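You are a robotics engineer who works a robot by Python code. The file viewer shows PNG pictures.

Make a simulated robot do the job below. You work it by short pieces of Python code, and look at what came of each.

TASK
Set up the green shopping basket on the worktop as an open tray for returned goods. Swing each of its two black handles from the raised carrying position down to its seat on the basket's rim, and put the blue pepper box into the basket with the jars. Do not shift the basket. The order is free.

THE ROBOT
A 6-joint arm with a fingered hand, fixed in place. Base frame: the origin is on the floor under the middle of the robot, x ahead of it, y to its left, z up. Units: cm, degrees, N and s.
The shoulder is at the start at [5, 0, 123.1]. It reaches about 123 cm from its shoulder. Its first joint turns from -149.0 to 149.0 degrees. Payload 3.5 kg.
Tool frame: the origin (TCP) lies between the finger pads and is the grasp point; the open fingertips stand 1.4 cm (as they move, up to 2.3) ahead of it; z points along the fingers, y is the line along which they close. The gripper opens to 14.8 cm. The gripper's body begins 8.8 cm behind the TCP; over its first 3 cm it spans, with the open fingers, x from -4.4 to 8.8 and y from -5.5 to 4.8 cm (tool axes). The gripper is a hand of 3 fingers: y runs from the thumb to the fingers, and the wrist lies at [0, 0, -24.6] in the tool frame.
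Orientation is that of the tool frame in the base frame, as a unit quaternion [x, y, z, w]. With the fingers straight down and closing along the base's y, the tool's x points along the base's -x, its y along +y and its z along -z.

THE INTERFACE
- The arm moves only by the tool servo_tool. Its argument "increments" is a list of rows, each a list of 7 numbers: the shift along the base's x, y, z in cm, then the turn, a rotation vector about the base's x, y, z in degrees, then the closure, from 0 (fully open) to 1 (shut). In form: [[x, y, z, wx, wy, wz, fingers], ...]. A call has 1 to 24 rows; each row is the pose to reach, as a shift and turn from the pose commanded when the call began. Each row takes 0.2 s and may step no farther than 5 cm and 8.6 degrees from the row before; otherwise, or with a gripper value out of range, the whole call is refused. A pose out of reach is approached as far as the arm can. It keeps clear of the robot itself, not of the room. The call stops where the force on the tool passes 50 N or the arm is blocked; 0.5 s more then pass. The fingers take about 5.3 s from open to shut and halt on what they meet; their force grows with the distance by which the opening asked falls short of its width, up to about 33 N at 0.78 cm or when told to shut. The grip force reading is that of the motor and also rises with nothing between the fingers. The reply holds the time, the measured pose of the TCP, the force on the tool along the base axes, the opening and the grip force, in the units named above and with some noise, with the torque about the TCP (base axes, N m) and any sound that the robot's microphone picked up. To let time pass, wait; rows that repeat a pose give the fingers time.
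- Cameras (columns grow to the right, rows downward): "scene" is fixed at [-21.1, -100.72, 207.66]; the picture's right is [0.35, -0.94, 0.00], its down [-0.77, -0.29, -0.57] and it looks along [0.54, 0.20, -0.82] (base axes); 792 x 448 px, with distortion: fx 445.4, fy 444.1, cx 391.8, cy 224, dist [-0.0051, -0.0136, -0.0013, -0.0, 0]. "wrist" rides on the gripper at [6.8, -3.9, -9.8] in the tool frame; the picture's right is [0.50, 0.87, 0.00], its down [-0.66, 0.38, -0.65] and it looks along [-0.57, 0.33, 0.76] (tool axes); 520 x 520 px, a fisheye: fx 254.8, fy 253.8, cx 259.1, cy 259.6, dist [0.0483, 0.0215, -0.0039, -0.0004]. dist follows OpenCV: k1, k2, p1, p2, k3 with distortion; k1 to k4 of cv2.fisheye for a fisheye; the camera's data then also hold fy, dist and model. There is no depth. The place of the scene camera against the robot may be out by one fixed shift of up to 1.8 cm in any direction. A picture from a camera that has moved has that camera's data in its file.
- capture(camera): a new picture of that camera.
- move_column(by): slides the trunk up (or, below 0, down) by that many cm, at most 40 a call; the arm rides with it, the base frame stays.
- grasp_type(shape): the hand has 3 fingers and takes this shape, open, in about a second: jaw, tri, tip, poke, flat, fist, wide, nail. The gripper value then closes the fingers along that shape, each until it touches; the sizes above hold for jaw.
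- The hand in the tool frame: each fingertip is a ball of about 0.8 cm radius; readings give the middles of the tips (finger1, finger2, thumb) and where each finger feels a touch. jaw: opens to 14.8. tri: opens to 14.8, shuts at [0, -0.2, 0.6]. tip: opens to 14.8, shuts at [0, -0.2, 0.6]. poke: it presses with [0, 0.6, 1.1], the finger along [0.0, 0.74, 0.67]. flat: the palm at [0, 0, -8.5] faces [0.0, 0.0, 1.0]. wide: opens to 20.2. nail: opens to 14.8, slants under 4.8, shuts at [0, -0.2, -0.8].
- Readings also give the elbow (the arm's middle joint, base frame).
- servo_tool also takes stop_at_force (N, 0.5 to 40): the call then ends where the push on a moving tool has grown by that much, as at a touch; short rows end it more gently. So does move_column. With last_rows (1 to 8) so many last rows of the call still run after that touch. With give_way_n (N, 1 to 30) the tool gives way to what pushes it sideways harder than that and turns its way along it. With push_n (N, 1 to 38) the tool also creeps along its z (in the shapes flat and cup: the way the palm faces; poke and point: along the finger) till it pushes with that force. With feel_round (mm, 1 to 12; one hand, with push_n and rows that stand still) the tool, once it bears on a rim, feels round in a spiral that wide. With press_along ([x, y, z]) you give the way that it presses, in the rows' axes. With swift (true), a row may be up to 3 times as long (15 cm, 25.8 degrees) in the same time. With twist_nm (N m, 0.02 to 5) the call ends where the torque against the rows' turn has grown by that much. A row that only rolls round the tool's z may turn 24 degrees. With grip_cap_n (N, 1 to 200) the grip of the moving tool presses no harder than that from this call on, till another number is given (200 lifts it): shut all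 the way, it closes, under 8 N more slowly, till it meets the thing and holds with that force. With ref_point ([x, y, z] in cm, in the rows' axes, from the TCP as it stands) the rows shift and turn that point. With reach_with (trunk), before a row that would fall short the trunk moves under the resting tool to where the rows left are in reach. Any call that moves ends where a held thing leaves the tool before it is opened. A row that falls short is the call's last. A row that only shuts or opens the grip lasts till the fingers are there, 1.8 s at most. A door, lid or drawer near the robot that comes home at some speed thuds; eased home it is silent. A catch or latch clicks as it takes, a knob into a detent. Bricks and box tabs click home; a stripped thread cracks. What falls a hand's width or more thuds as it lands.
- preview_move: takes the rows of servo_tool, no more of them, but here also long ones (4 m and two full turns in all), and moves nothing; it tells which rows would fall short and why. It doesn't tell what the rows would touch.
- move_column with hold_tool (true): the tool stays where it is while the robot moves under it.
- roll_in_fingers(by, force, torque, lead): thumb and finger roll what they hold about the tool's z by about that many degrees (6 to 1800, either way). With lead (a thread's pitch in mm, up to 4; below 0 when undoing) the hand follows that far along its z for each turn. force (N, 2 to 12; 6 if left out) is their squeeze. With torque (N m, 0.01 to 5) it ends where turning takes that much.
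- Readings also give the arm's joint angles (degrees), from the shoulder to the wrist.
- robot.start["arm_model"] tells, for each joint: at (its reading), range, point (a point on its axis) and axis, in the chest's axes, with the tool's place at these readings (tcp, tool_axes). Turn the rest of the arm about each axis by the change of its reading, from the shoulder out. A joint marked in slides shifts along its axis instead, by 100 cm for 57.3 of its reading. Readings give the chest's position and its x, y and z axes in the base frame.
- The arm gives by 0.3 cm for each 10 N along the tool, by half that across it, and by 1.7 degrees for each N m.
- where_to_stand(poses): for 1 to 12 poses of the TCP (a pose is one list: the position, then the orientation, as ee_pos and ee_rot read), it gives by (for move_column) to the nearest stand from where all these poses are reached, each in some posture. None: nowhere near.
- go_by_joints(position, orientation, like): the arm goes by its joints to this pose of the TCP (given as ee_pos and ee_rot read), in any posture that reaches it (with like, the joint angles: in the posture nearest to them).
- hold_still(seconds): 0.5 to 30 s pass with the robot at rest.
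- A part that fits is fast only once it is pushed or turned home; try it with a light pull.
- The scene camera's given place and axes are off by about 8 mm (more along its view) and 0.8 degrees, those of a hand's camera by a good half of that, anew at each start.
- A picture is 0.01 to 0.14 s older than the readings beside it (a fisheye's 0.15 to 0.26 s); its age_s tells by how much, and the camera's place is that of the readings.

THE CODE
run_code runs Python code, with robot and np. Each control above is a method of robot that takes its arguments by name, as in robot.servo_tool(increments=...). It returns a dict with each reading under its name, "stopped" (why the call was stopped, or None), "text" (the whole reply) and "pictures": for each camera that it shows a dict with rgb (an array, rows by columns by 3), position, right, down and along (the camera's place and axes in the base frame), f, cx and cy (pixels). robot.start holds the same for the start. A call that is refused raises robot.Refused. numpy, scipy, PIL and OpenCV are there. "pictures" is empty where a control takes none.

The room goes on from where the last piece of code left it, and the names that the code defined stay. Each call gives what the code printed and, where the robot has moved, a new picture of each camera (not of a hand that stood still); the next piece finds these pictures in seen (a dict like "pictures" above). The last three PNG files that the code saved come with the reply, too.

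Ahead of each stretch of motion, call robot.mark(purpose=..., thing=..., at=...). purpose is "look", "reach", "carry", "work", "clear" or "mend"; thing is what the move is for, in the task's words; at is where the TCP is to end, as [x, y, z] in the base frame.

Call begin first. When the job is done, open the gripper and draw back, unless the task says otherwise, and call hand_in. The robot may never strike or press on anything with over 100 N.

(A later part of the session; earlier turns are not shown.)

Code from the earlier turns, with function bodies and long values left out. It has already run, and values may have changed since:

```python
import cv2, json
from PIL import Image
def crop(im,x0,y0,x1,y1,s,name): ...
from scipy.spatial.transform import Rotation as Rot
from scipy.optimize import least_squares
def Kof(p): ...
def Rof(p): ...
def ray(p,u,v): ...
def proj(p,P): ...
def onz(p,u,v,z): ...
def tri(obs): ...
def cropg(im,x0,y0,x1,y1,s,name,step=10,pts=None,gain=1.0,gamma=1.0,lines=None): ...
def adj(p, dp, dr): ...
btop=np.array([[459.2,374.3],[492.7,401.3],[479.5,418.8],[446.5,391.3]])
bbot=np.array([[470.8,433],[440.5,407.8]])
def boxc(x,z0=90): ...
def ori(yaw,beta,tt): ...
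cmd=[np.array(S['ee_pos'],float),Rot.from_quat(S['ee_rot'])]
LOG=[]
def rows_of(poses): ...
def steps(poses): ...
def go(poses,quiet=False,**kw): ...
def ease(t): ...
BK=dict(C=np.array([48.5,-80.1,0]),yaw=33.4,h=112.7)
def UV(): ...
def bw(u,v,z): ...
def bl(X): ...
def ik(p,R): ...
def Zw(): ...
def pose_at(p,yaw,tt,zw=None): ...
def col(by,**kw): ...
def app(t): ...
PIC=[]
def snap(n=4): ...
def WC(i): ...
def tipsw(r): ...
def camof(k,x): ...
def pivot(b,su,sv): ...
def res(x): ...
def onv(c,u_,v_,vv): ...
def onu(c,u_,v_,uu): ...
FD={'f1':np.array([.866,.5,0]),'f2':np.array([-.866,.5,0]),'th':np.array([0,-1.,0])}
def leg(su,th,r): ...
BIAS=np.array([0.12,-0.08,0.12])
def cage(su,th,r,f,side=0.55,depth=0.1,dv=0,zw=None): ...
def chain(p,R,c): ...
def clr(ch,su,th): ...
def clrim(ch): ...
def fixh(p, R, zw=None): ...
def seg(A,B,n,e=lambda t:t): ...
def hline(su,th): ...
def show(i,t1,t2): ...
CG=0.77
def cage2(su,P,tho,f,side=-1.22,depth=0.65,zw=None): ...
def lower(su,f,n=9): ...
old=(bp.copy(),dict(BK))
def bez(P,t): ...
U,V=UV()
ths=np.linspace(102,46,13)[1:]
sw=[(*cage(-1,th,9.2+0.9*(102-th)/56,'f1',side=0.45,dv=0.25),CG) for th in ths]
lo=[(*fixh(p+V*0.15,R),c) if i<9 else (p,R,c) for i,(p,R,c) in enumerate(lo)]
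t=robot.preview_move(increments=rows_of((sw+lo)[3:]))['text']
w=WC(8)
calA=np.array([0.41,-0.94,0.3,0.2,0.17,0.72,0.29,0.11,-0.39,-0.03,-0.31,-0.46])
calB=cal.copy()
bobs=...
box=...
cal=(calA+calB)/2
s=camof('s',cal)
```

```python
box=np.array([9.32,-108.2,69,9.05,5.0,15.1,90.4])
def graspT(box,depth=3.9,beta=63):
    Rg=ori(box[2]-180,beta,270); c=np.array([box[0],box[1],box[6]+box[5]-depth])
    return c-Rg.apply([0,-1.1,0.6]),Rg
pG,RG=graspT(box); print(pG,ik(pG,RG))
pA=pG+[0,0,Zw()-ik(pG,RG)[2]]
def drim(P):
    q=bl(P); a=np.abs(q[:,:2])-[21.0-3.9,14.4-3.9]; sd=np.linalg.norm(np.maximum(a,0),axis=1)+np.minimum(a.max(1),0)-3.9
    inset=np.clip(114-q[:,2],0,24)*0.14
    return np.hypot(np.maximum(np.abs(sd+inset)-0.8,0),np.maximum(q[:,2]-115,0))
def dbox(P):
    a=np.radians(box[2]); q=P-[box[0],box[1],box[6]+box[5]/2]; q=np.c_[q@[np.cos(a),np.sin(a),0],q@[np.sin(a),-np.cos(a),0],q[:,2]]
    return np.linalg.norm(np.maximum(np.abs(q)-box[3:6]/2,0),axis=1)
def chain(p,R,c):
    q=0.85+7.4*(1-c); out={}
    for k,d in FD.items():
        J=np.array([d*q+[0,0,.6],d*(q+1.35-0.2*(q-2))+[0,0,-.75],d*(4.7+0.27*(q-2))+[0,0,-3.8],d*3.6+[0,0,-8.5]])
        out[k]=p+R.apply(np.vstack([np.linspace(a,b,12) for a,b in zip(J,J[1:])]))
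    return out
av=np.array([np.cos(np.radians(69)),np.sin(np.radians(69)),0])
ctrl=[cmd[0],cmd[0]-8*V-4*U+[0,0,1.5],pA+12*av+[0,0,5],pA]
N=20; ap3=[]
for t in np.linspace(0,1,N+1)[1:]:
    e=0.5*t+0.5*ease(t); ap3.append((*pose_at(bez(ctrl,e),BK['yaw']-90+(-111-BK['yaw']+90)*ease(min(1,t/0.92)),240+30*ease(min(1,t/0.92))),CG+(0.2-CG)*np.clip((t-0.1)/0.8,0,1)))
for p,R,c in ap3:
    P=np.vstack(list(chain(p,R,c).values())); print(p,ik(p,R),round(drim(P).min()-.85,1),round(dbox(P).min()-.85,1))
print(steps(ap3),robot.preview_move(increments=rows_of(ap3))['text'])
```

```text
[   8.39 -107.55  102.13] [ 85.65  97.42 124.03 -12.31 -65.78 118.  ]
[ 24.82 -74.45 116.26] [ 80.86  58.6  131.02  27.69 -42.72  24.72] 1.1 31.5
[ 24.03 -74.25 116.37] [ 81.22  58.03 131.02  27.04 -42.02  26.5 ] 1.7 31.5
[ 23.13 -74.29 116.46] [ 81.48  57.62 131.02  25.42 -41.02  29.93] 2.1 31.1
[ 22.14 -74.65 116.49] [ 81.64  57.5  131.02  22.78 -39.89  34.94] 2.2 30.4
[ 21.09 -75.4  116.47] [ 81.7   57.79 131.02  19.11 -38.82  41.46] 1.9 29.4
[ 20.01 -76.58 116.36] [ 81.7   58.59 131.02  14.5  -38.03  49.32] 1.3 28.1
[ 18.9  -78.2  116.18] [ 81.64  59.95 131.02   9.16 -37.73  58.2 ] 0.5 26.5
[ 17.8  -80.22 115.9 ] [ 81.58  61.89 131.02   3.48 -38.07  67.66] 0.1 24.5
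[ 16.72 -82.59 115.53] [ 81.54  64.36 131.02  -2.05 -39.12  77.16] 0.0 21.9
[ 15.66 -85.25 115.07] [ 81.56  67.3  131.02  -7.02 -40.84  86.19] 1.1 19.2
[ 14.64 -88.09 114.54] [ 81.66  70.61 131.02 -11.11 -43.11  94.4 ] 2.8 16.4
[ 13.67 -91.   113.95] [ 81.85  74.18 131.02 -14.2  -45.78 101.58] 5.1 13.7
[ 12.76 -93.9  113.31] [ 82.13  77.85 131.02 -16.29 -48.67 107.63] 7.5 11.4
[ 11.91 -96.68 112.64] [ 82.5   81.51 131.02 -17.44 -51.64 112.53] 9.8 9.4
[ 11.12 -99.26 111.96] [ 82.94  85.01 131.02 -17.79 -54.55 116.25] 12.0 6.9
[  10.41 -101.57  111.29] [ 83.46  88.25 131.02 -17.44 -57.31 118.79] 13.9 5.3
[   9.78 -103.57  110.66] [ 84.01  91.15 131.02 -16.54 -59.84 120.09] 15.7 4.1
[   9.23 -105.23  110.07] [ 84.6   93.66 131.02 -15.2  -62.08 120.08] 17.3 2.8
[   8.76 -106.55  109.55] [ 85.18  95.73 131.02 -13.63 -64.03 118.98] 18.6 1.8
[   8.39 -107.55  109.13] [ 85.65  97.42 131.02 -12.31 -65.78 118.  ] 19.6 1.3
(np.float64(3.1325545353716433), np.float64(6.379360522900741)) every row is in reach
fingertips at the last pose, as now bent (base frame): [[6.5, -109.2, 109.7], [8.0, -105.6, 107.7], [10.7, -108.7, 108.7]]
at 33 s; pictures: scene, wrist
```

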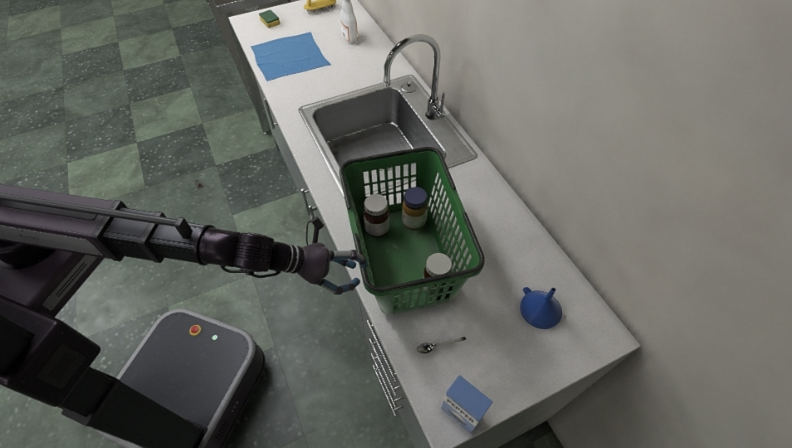

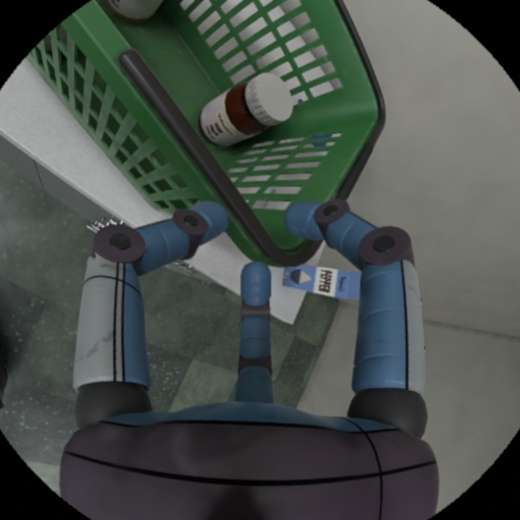

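```python
ctrl=[cmd[0],cmd[0]-11*V-8*U+[0,0,2.5],pA+np.array([1.5,12,5]),pA]
ap3=[]
for t in np.linspace(0,1,N+1)[1:]:
    e=0.5*t+0.5*ease(t); ap3.append((*pose_at(bez(ctrl,e),BK['yaw']-90+(-111-BK['yaw']+90)*ease(min(1,t/0.95)),240+30*ease(min(1,t/0.95))),CG+(0.2-CG)*np.clip((t-0.1)/0.8,0,1)))
cl=[]
for p,R,c in ap3:
    P=np.vstack(list(chain(p,R,c).values())); cl.append([drim(P).min()-.85,dbox(P).min()-.85])
cl=np.array(cl); print(cl.T)
t=robot.preview_move(increments=rows_of(ap3))['text']; print(steps(ap3),t)
if 'every row' in t and cl[2:,0].min()>2.2 and cl[:,1].min()>1.0:
    robot.mark(purpose='reach',thing='blue pepper box',at=[float(a) for a in pG])
    go(ap3); d=snap()
    def blines(c,B,T): return [proj(c,np.vstack([np.linspace(a,b,6) for a,b in zip(X,np.roll(X,-1,0))])) for X in (B,T)]
    w=WC(9); cropg(w['rgb'],0,0,520,520,2,'a.png',step=20,gamma=0.8,lines=blines(w,*boxc(box[:6],box[6])))
    cropg(d['scene']['rgb'],380,310,540,448,6,'b.png',gamma=0.7,pts=proj(s,tipsw(d['r'])))
```

```text
[[ 1.39  2.19  2.89  3.3   3.37  3.25  3.1   3.04  3.08  3.89  5.12  6.98
   9.12 11.14 13.02 14.74 16.29 17.64 18.76 19.64]
 [31.39 31.27 30.77 30.04 29.06 27.8  26.26 24.33 21.82 19.17 16.5  13.98
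  11.78  9.24  6.71  4.91  4.15  3.13  2.    1.3 ]]
(np.float64(3.0838265668377707), np.float64(6.239796856594642)) every row is in reach
fingertips at the last pose, as now bent (base frame): [[6.5, -109.2, 109.7], [8.0, -105.6, 107.7], [10.7, -108.7, 108.7]]
time_s: 37.4
ee_pos: [8.64, -107.57, 109.22]
ee_rot: [-0.549, 0.802, -0.133, -0.192]
ft_force: [1.2, -0.9, 0.1]
torque: [-0.01, -0.04, 0.0]
gripper_width: 11.7
gripper_force: 0.0
shape: jaw
fingertips: [[5.84, 3.4, 0.57], [-5.68, 3.29, 0.58], [0.07, -6.7, 0.55]]
joint angles: [85.6, 0.0, 15.1, 15.5, -12.2, -65.7, 118.2]
elbow: [11.27, -87.12, 131.16]
joints allow a turn about the tool's z of: [50.0, -290.0]
trunk travel left (down, up): [-82.6, 14.4]
chest position: [-0.12, 0.04, 131.21]
chest axes: [[1.0, 0.0, 0.0001], [0.0, 1.0, 0.0001], [-0.0001, -0.0001, 1.0]]
err [ 0.25 -0.02  0.09] 0.23 stopped None
PIC 9
at 37 s; pictures: scene, wrist, a.png, b.png
```

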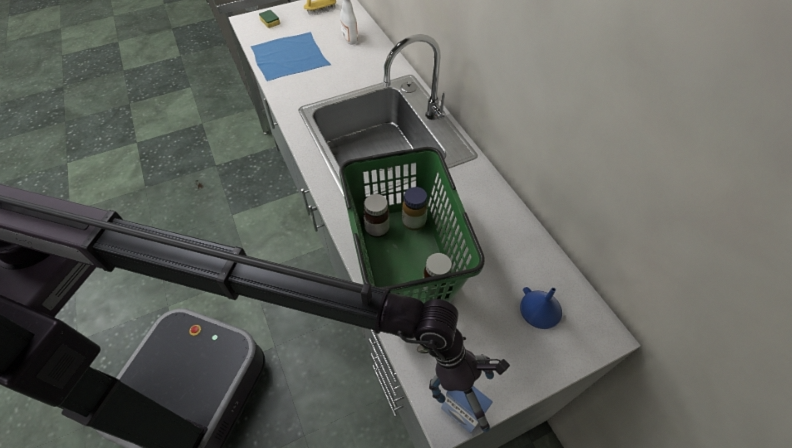

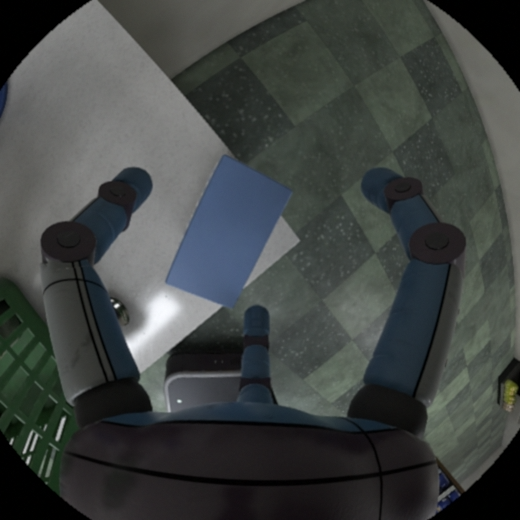

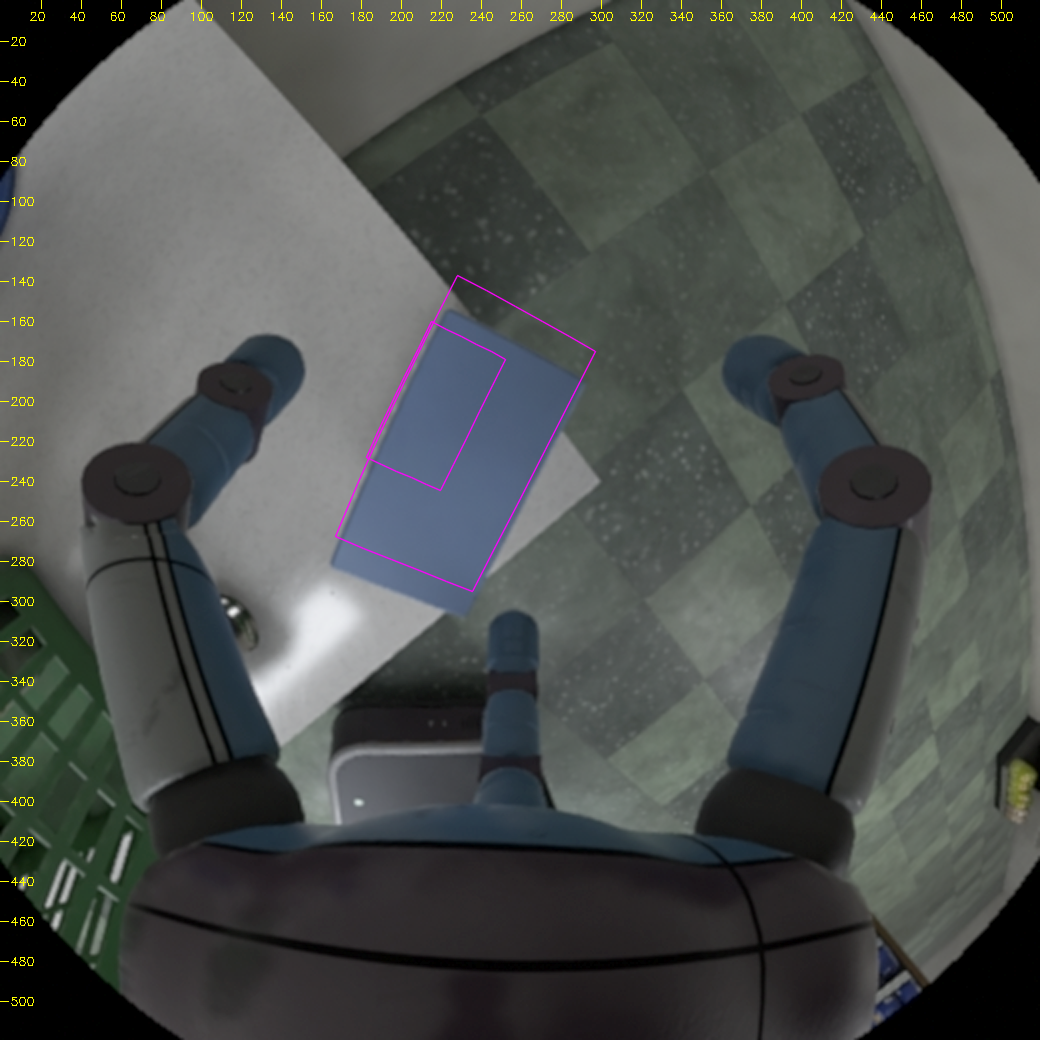

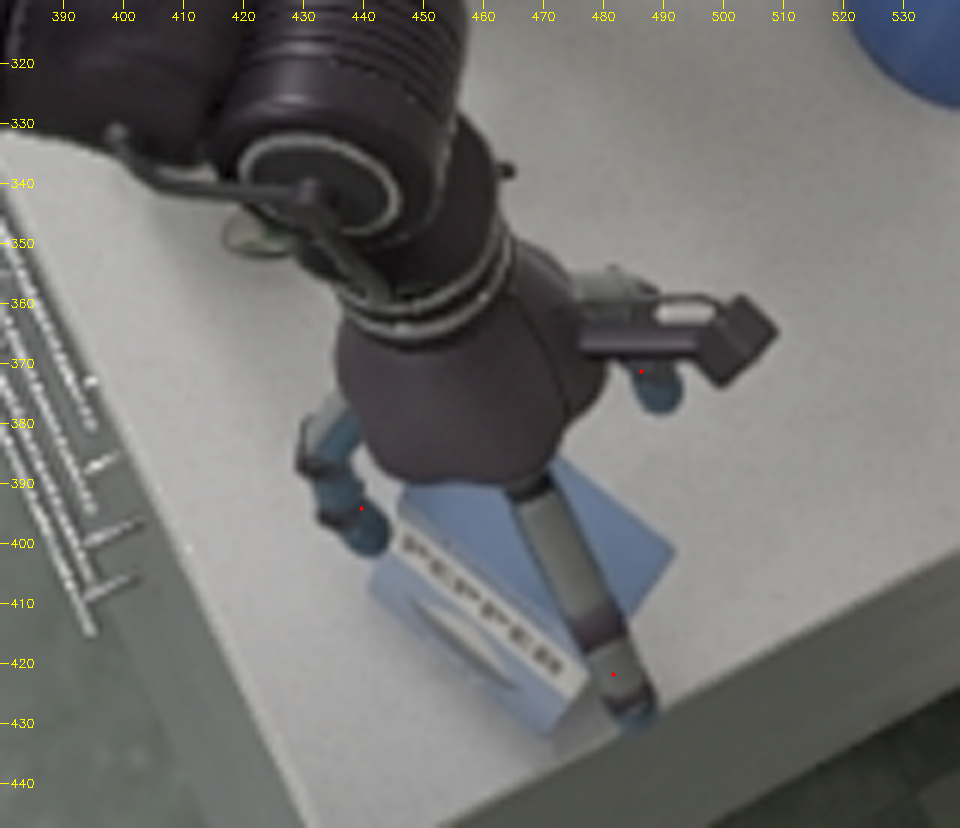

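```python
w=WC(9)
top9=np.array([[165,282],[223.5,153.5],[292,190],[232.5,307.5]])
def rb(x): return (proj(w,boxc([x[0],x[1],x[2],9.0,5.0,15.05],x[3])[1])-top9).ravel()
ob=least_squares(rb,[9.3,-108,69,90.4]); print(ob.x,ob.fun)
tw=tipsw(PIC[9]['r']); ts=np.array([[485.3,427.7],[441,398.5],[489.5,374.5]])
off=np.mean([P-onz(s,*uv,P[2]) for P,uv in zip(tw,ts)],0); print(off,np.mean([onz(s,*uv,105.6) for uv in btop],0)+off)
```

```text
[   9.5  -107.2    69.22   90.4 ] [-0.12 -0.18 -0.32  0.06  0.29  0.19  0.18 -0.09]
[0.69 0.75 0.  ] [   9.94 -107.46  105.6 ]
at 37 s; pictures: none, as the robot has not moved
```

```python
box=np.array([9.5,-107.22,69.2,9.0,5.0,15.05,90.4])
pG,RG=graspT(box); pG=pG-[0.15,0,0]; dz=Zw()-ik(pG,RG)[2]; pA=pG+[0,0,dz]
print(min(dbox(np.vstack(list(chain(pG+[0,0,h],RG,0.2).values()))).min()-.85 for h in np.linspace(0,dz,8)),dz)
go(seg((*cmd,0.2),(pA,RG,0.2),2),quiet=True)
r=col(-float(dz),stop_at_force=4); d=snap()
w=WC(10); cropg(w['rgb'],0,0,520,520,2,'a.png',step=20,gamma=0.8,lines=blines(w,*boxc(box[:6],box[6])))
def inbox(P):
    a=np.radians(box[2]); q=P-[box[0],box[1],box[6]]; return np.c_[q@[np.cos(a),np.sin(a),0],q@[np.sin(a),-np.cos(a),0],q[:,2]]
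print(inbox(tipsw(r)))
```

```text
1.1248628808388337 7.043365786178782
err [ 0.17 -0.07 -0.04] 0.34 stopped None
time_s: 43.1
ee_pos: [8.44, -106.55, 102.22]
ee_rot: [-0.55, 0.802, -0.134, -0.192]
ft_force: [0.1, -0.8, 0.0]
torque: [-0.01, -0.02, -0.01]
gripper_width: 11.7
gripper_force: 0.1
shape: jaw
fingertips: [[5.84, 3.4, 0.57], [-5.68, 3.29, 0.58], [0.07, -6.7, 0.55]]
joint angles: [85.6, 0.0, 14.9, 15.2, -12.2, -65.7, 118.2]
elbow: [11.66, -86.18, 124.44]
trunk travel left (down, up): [-75.6, 21.4]
chest position: [-0.04, -0.05, 124.04]
chest axes: [[1.0, 0.0, 0.0001], [0.0, 1.0, 0.0001], [-0.0001, -0.0001, 1.0]]
PIC 10
[[-5.19 -4.66 13.96]
 [ 5.06 -4.49  8.71]
 [-0.09  5.47 11.39]]
at 43 s; pictures: scene, wrist, a.png
```

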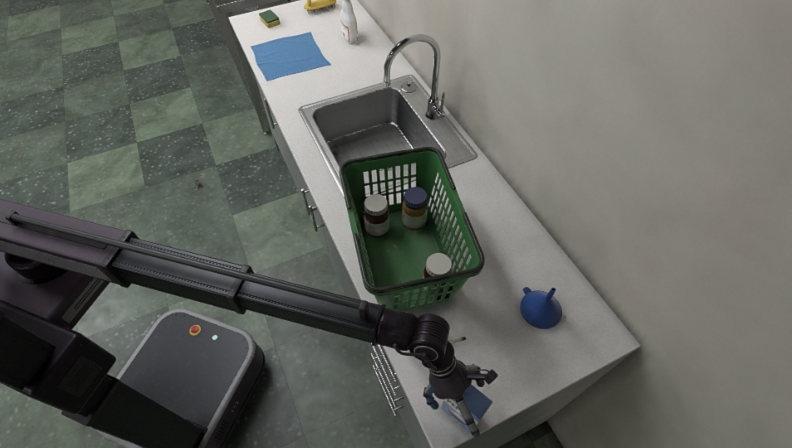

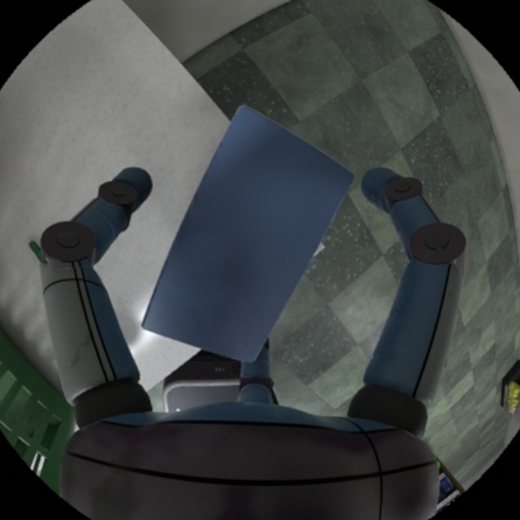

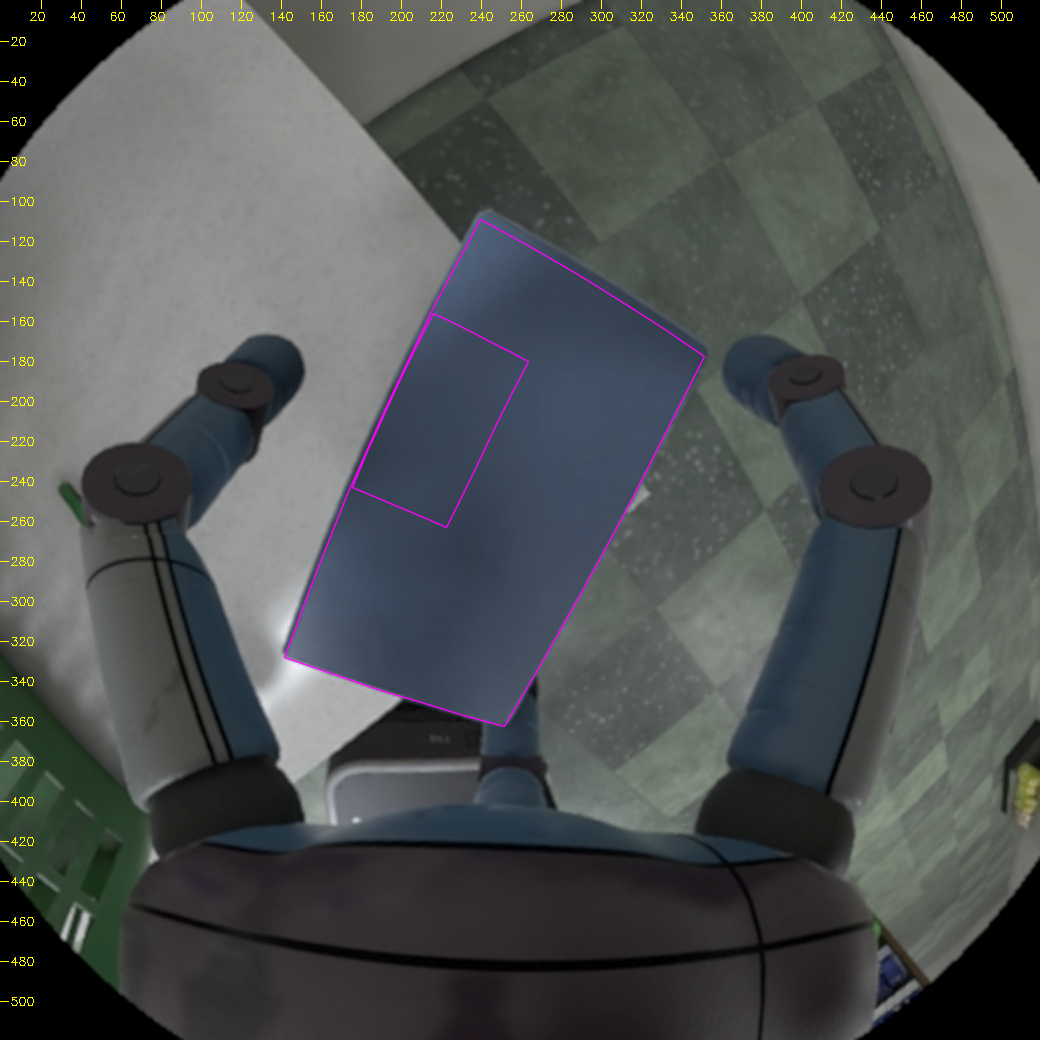

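```python
r=go([(*cmd,0.5),(*cmd,1.0)],grip_cap_n=14); d=snap()
w=WC(11); cropg(w['rgb'],0,0,520,520,2,'a.png',step=20,gamma=0.8,lines=blines(w,*boxc(box[:6],box[6])))
print(inbox(tipsw(r)))
cropg(d['scene']['rgb'],380,310,540,448,6,'b.png',gamma=0.7)
```

```text
time_s: 46.9
ee_pos: [8.46, -106.57, 102.2]
ee_rot: [-0.551, 0.801, -0.133, -0.192]
ft_force: [-1.1, -0.6, -0.3]
mean force: [0.04, 0.22, 0.53]
torque: [0.0, 0.07, 0.02]
gripper_width: 4.52
gripper_force: 14.0
shape: jaw
fingertips: [[1.41, 1.09, 0.3], [-1.36, 0.91, 0.34], [0.01, -3.74, 0.48]]
joint angles: [85.5, 0.0, 14.9, 15.2, -12.3, -65.8, 118.2]
elbow: [11.66, -86.18, 124.44]
joints allow a turn about the tool's z of: [50.0, -290.0]
trunk travel left (down, up): [-75.6, 21.4]
chest position: [-0.04, -0.07, 124.04]
chest axes: [[1.0, 0.0001, 0.0001], [-0.0001, 1.0, 0.0003], [-0.0001, -0.0003, 1.0]]
err [0.04 0.   0.12] 0.16 stopped None
PIC 11
[[-1.15 -2.3  12.17]
 [ 1.3  -2.11 10.88]
 [ 0.    2.54 11.38]]
at 47 s; pictures: scene, wrist, a.png, b.png
```

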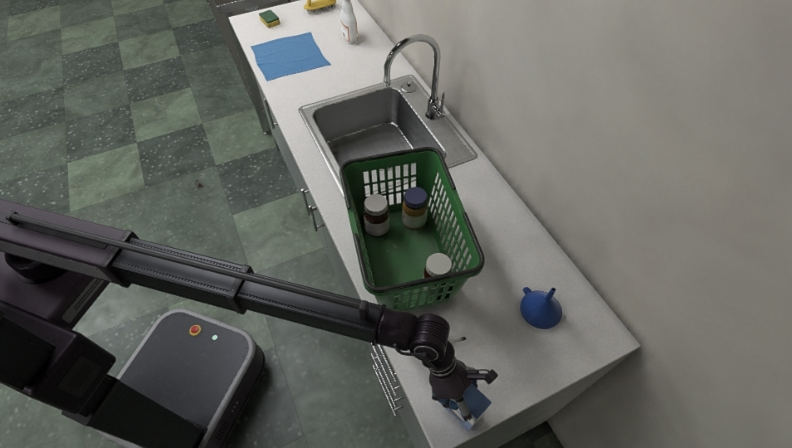

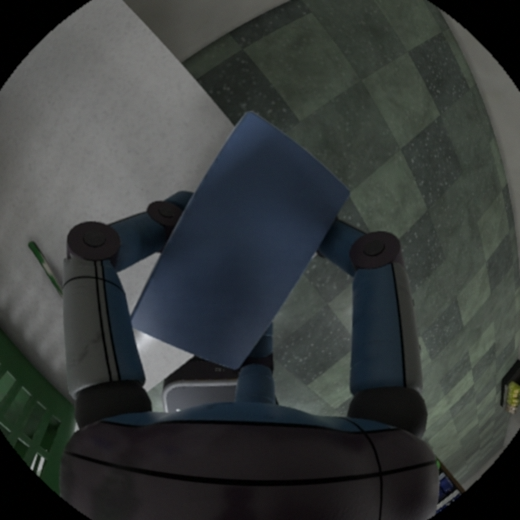

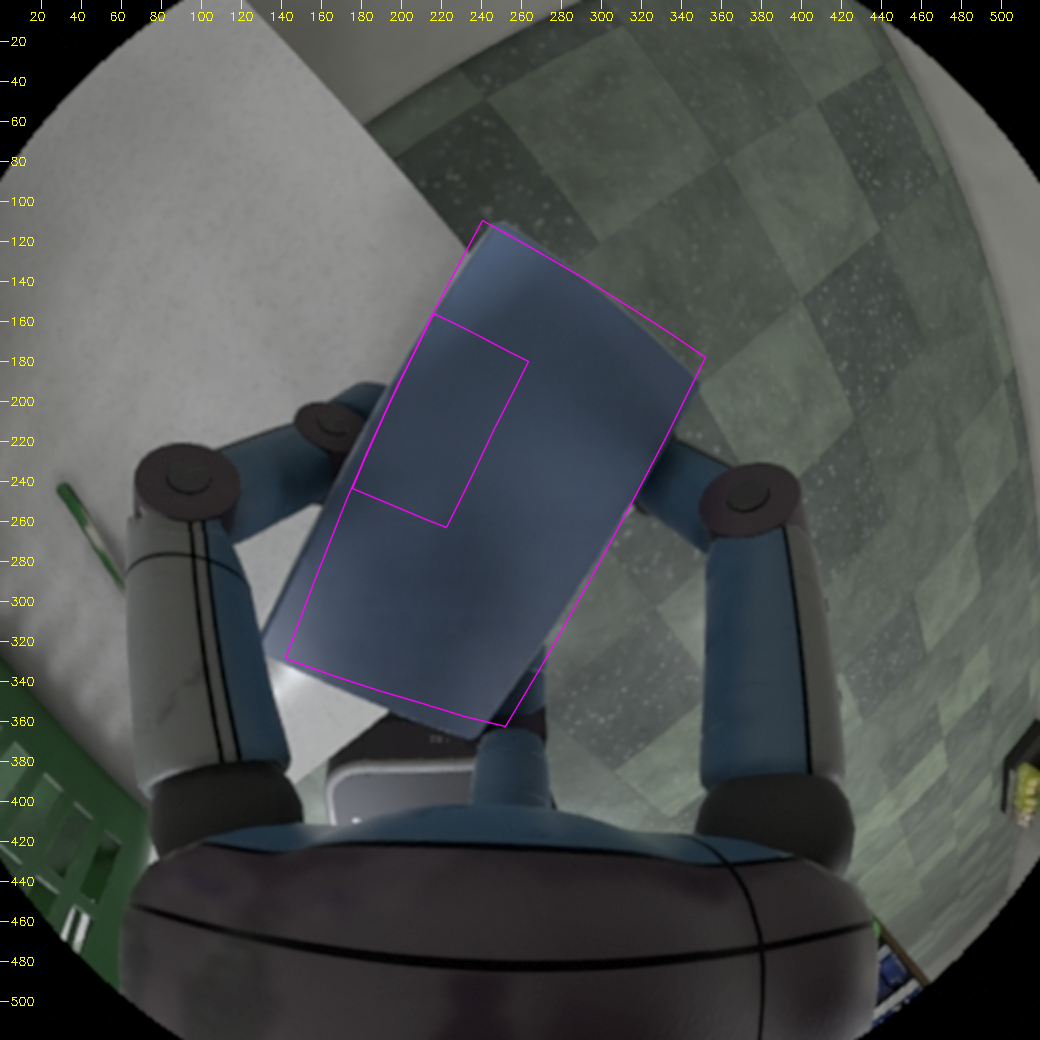

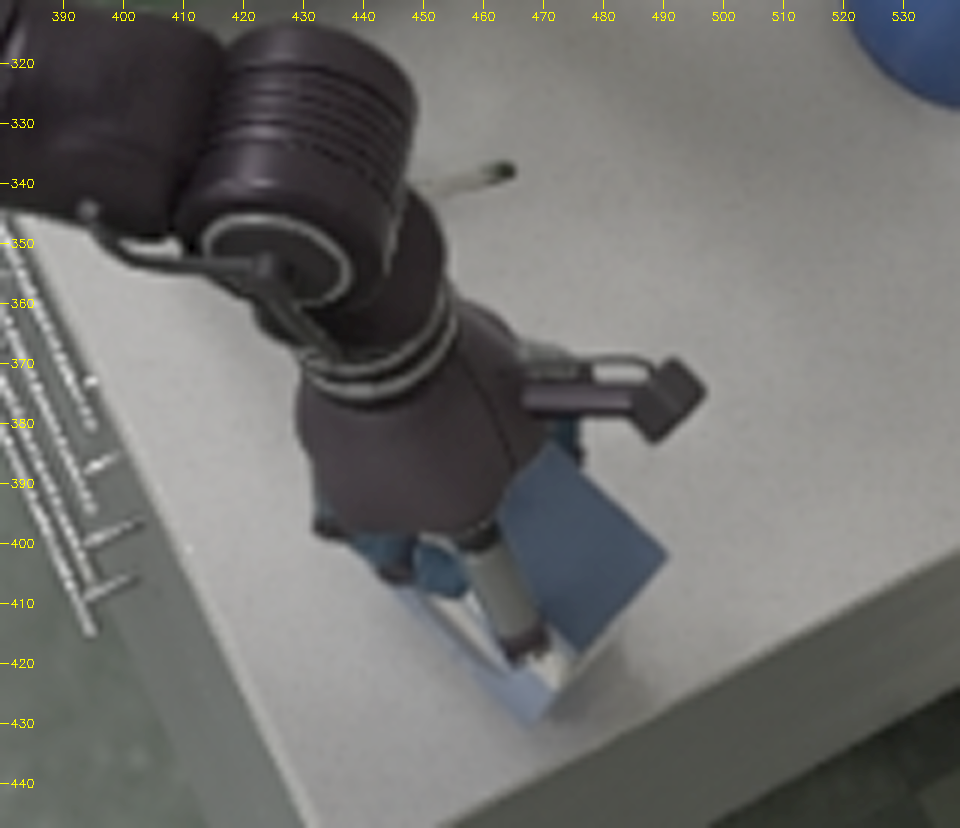

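```python
BL=np.array([[4.5,-2.5],[-4.5,-2.5],[-4.5,2.5],[4.5,2.5]]); BT=np.c_[BL,np.zeros(4)]; BB=np.c_[BL,-15.05*np.ones(4)]
def boxfit(i,uv):
    w=WC(i); r=PIC[i]['r']; Rt=Rot.from_quat(r['ee_rot']); pt=np.array(r['ee_pos'])
    R00=RG.inv()*Rot.from_euler('z',box[2],degrees=True); t00=RG.inv().apply(np.array([box[0],box[1],105.45])-pG)
    f=lambda x,P: t00+x[:3]+(R00*Rot.from_rotvec(np.radians(x[3:]))).apply(P)
    o=least_squares(lambda x:(proj(w,pt+Rt.apply(f(x,BT)))-uv).ravel(),np.zeros(6)); print(o.x,np.abs(o.fun).max().round(2))
    return f(o.x,np.vstack([BB,BT]))
boxfit(10,np.array([[141,328],[241.5,102],[355,175],[252,364]]))
BH=boxfit(11,np.array([[129,324],[250,109],[351,190],[235,371]]))
print(inbox(cmd[0]+cmd[1].apply(BH)))
cropg(WC(11)['rgb'],60,90,420,400,3,'a.png',step=20,gamma=0.6,pts=proj(WC(11),tipsw(r)))
cropg(PIC[11]['scene']['rgb'],420,360,505,440,12,'b.png',gamma=0.6,pts=proj(s,tipsw(r)-off))
```

```text
[ 0.2  -0.06 -0.03 -0.14  0.05  0.13] 1.16
[-0.05 -0.15 -0.06 -0.66 -2.5  -5.84] 2.65
[[ 4.94  3.3   0.27]
 [-4.01  2.39 -0.13]
 [-3.5  -2.58 -0.18]
 [ 5.45 -1.67  0.22]
 [ 4.29  3.1  15.3 ]
 [-4.65  2.18 14.9 ]
 [-4.14 -2.79 14.86]
 [ 4.8  -1.88 15.25]]
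at 47 s; pictures: a.png, b.png
```

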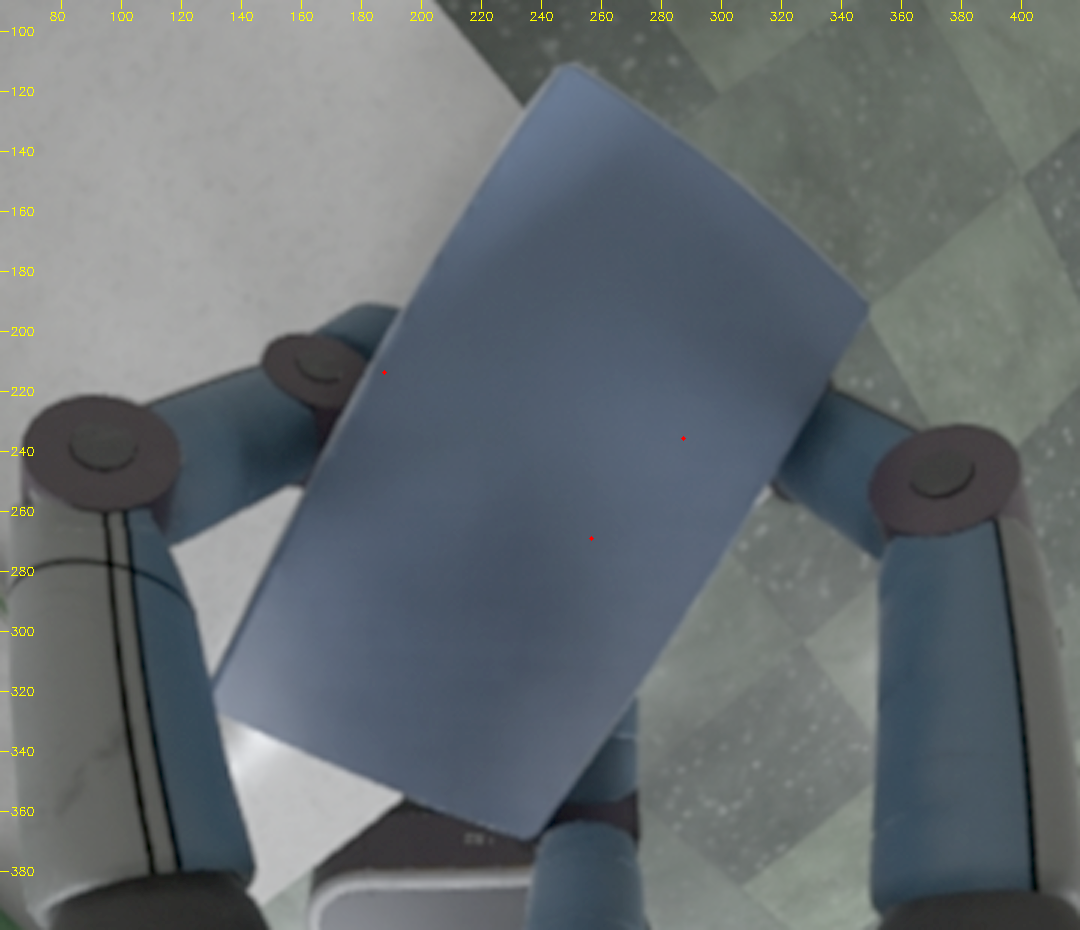

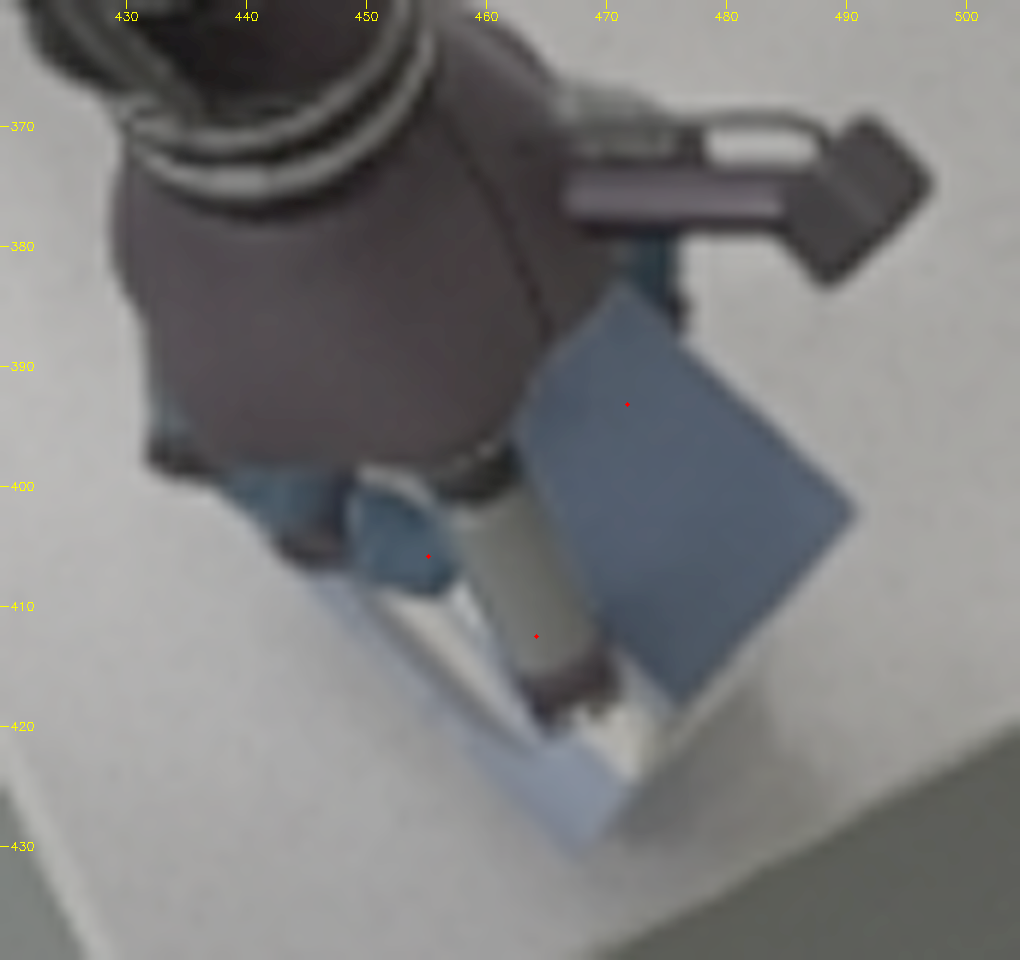

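```python
def ortho(c,z,cx,cy,half=7,sc=50):
    a=np.radians(box[2]); A=np.array([np.cos(a),np.sin(a),0]); Bv=np.array([np.sin(a),-np.cos(a),0]); n=int(2*half*sc)
    g=(np.arange(n)-n/2)/sc; X,Y=np.meshgrid(g,g); P=np.array([cx,cy,z])+X.reshape(-1,1)*Bv-Y.reshape(-1,1)*A
    uv=proj(c,P).astype(np.float32).reshape(n,n,2); return cv2.remap(c['rgb'],uv[...,0],uv[...,1],cv2.INTER_CUBIC)
im=np.hstack([ortho(WC(i),105.45,9.5,-107.2) for i in (10,11)]); Image.fromarray((255*(im/255.)**0.6).astype(np.uint8)).save('a.png')
ims=[robot.capture(camera='scene')['pictures']['scene']['rgb'].astype(float) for i in range(12)]
av_=np.mean(ims,0).astype(np.uint8)
im=np.hstack([cv2.resize(x[365:440,425:500],None,fx=10,fy=10,interpolation=cv2.INTER_LANCZOS4) for x in (PIC[10]['scene']['rgb'],av_)]); Image.fromarray((255*(im/255.)**0.7).astype(np.uint8)).save('b.png')
print(LOG[-1].keys())
```

```text
dict_keys(['stopped', 'text', 'time_s', 'ee_pos', 'ee_rot', 'ft_force', 'mean force', 'torque', 'gripper_width', 'gripper_force', 'shape', 'fingertips', 'joint angles', 'elbow', "joints allow a turn about the tool's z of", 'trunk travel left (down, up)', 'chest position', 'chest axes', 'pictures'])
at 47 s; pictures: a.png, b.png
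```

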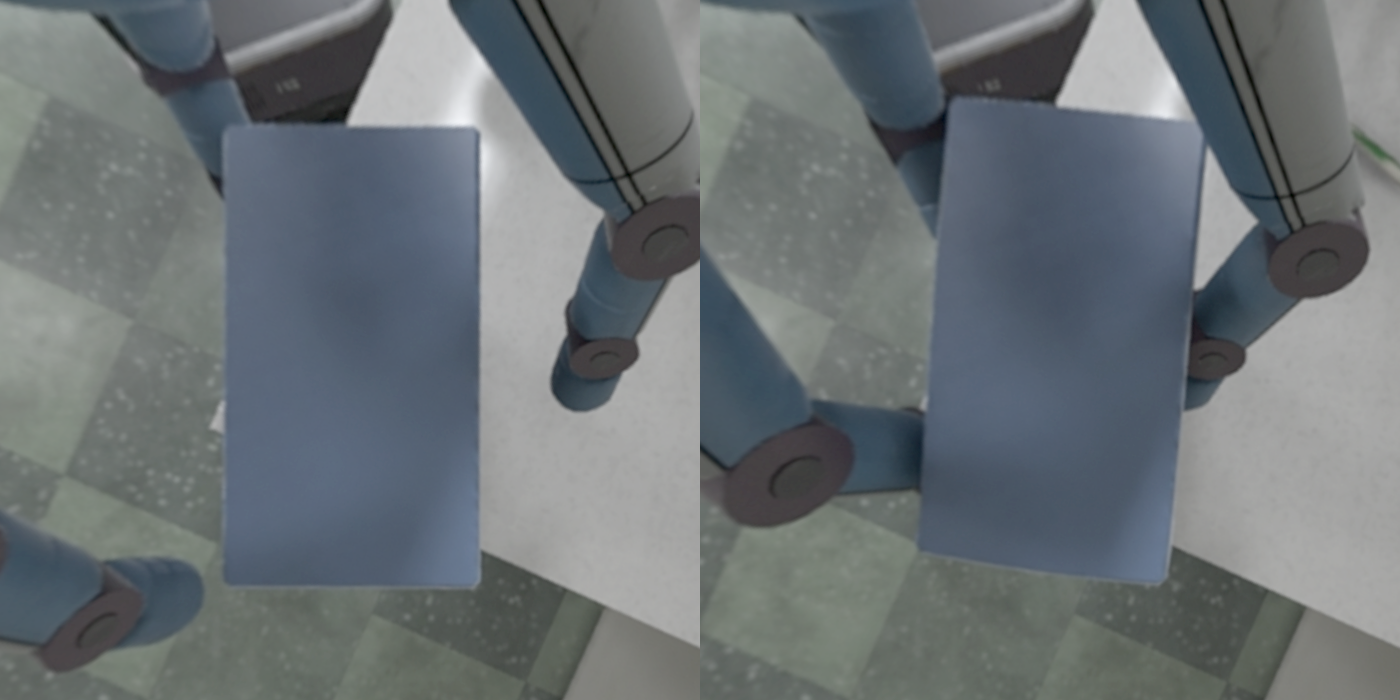

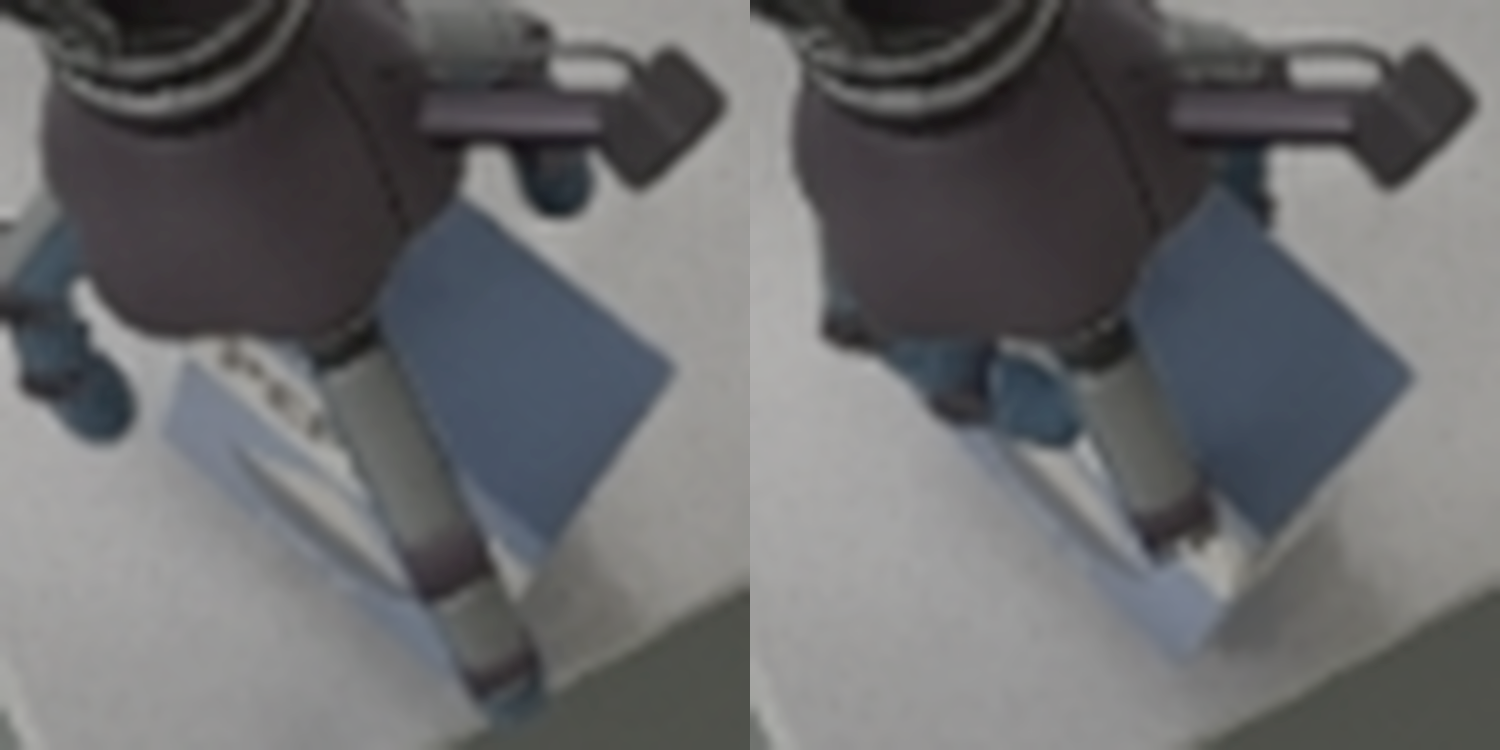

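```python
pPlace=bw(-1.0,1.5,102.7)
robot.mark(purpose='carry',thing='blue pepper box',at=[float(a) for a in pPlace])
r=col(3); d=snap()
w=WC(12); Pw=np.array(r['ee_pos'])+Rot.from_quat(r['ee_rot']).apply(BH)
cropg(w['rgb'],0,0,520,520,2,'a.png',step=20,gamma=0.8,lines=blines(w,Pw[:4],Pw[4:]))
cropg(d['scene']['rgb'],420,360,505,440,12,'b.png',gamma=0.6,lines=blines(s,Pw[:4]-off,Pw[4:]-off))
```

```text
time_s: 47.9
ee_pos: [8.61, -106.66, 105.1]
ee_rot: [-0.551, 0.801, -0.133, -0.193]
ft_force: [-0.5, 0.2, -1.1]
torque: [0.02, 0.05, 0.0]
gripper_width: 4.22
gripper_force: 14.1
shape: jaw
fingertips: [[1.34, 0.92, 0.42], [-1.38, 0.89, 0.27], [0.01, -3.54, 0.45]]
joint angles: [85.5, 0.0, 14.9, 15.2, -12.3, -65.7, 118.2]
elbow: [11.82, -86.1, 127.07]
trunk travel left (down, up): [-78.6, 18.4]
chest position: [-0.06, -0.1, 127.09]
chest axes: [[1.0, 0.0, 0.0001], [0.0, 1.0, 0.0004], [-0.0001, -0.0004, 1.0]]
PIC 12
at 48 s; pictures: scene, wrist, a.png, b.png
```

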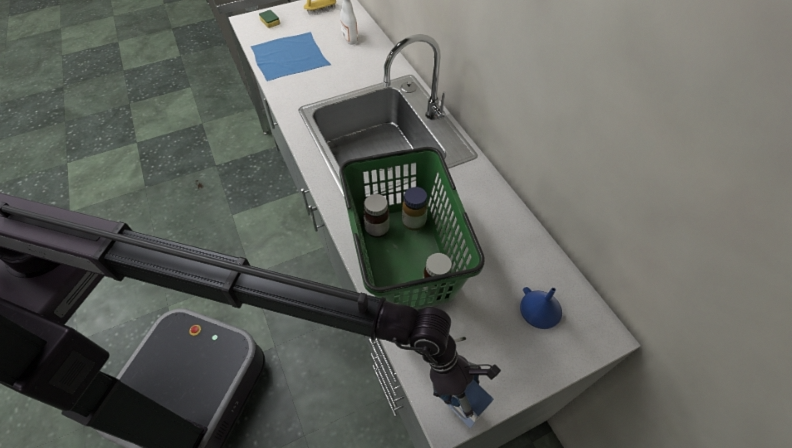

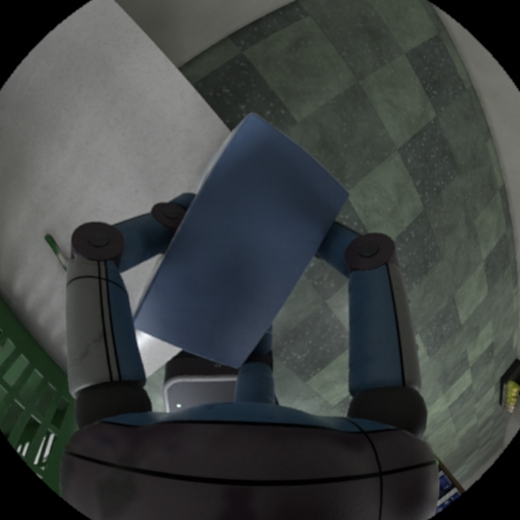

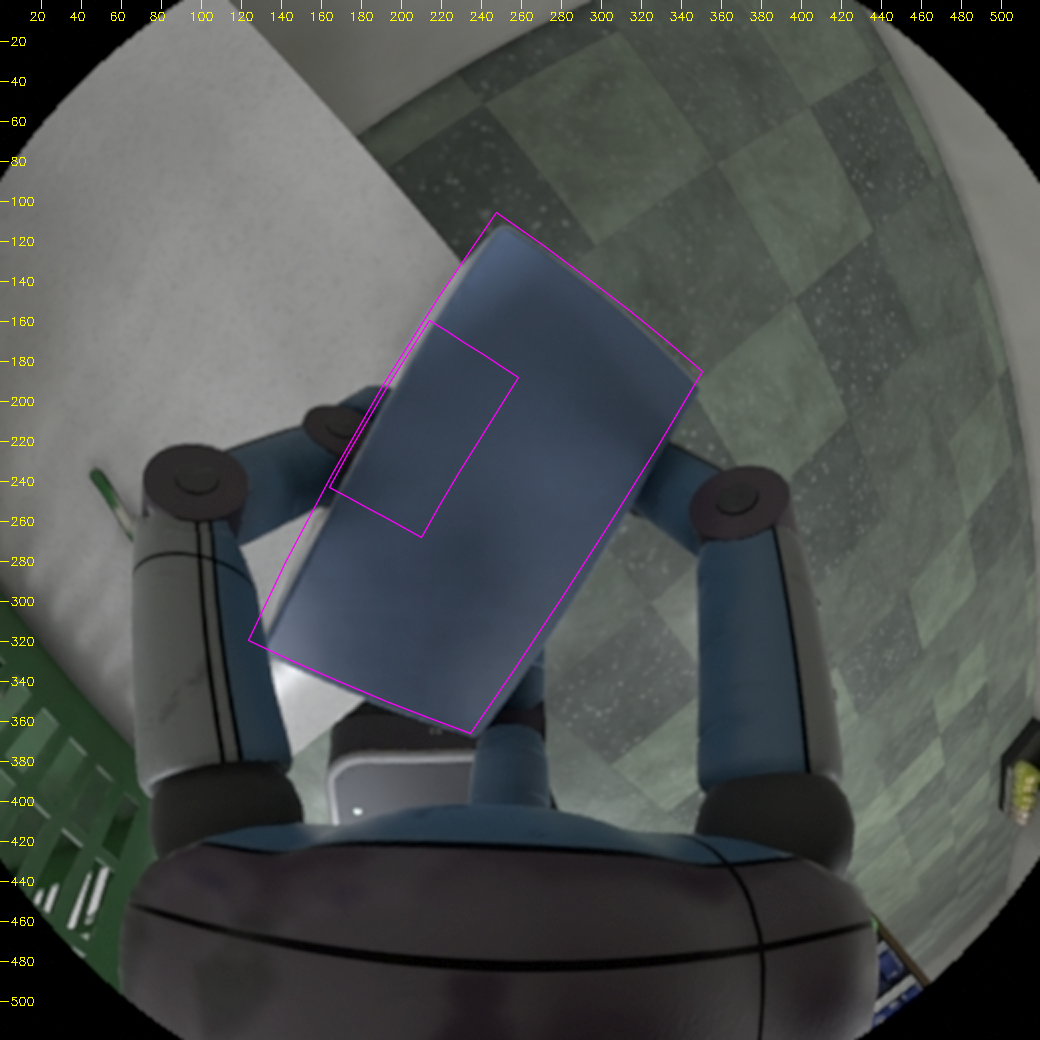

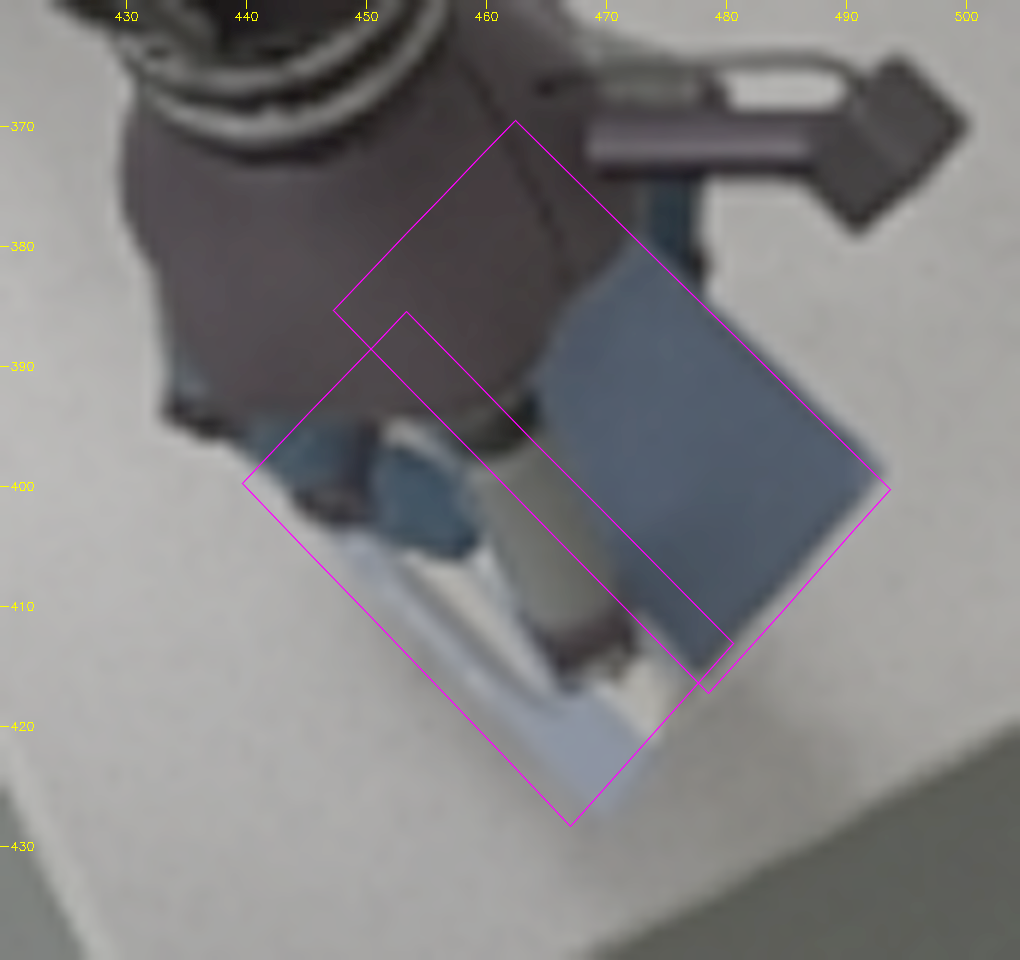

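```python
im=np.hstack([ortho(WC(i),z,9.5,-107.2,half=6,sc=45) for i,z in ((10,105.45),(11,105.45),(12,108.35))]); Image.fromarray((255*(im/255.)**0.6).astype(np.uint8)).save('a.png')
im=np.hstack([cv2.resize(PIC[i]['wrist']['rgb'][90:390,110:370],None,fx=3,fy=3,interpolation=cv2.INTER_CUBIC) for i in (11,12)]); Image.fromarray((255*(im/255.)**0.6).astype(np.uint8)).save('b.png')
```

```text
at 48 s; pictures: a.png, b.png
```

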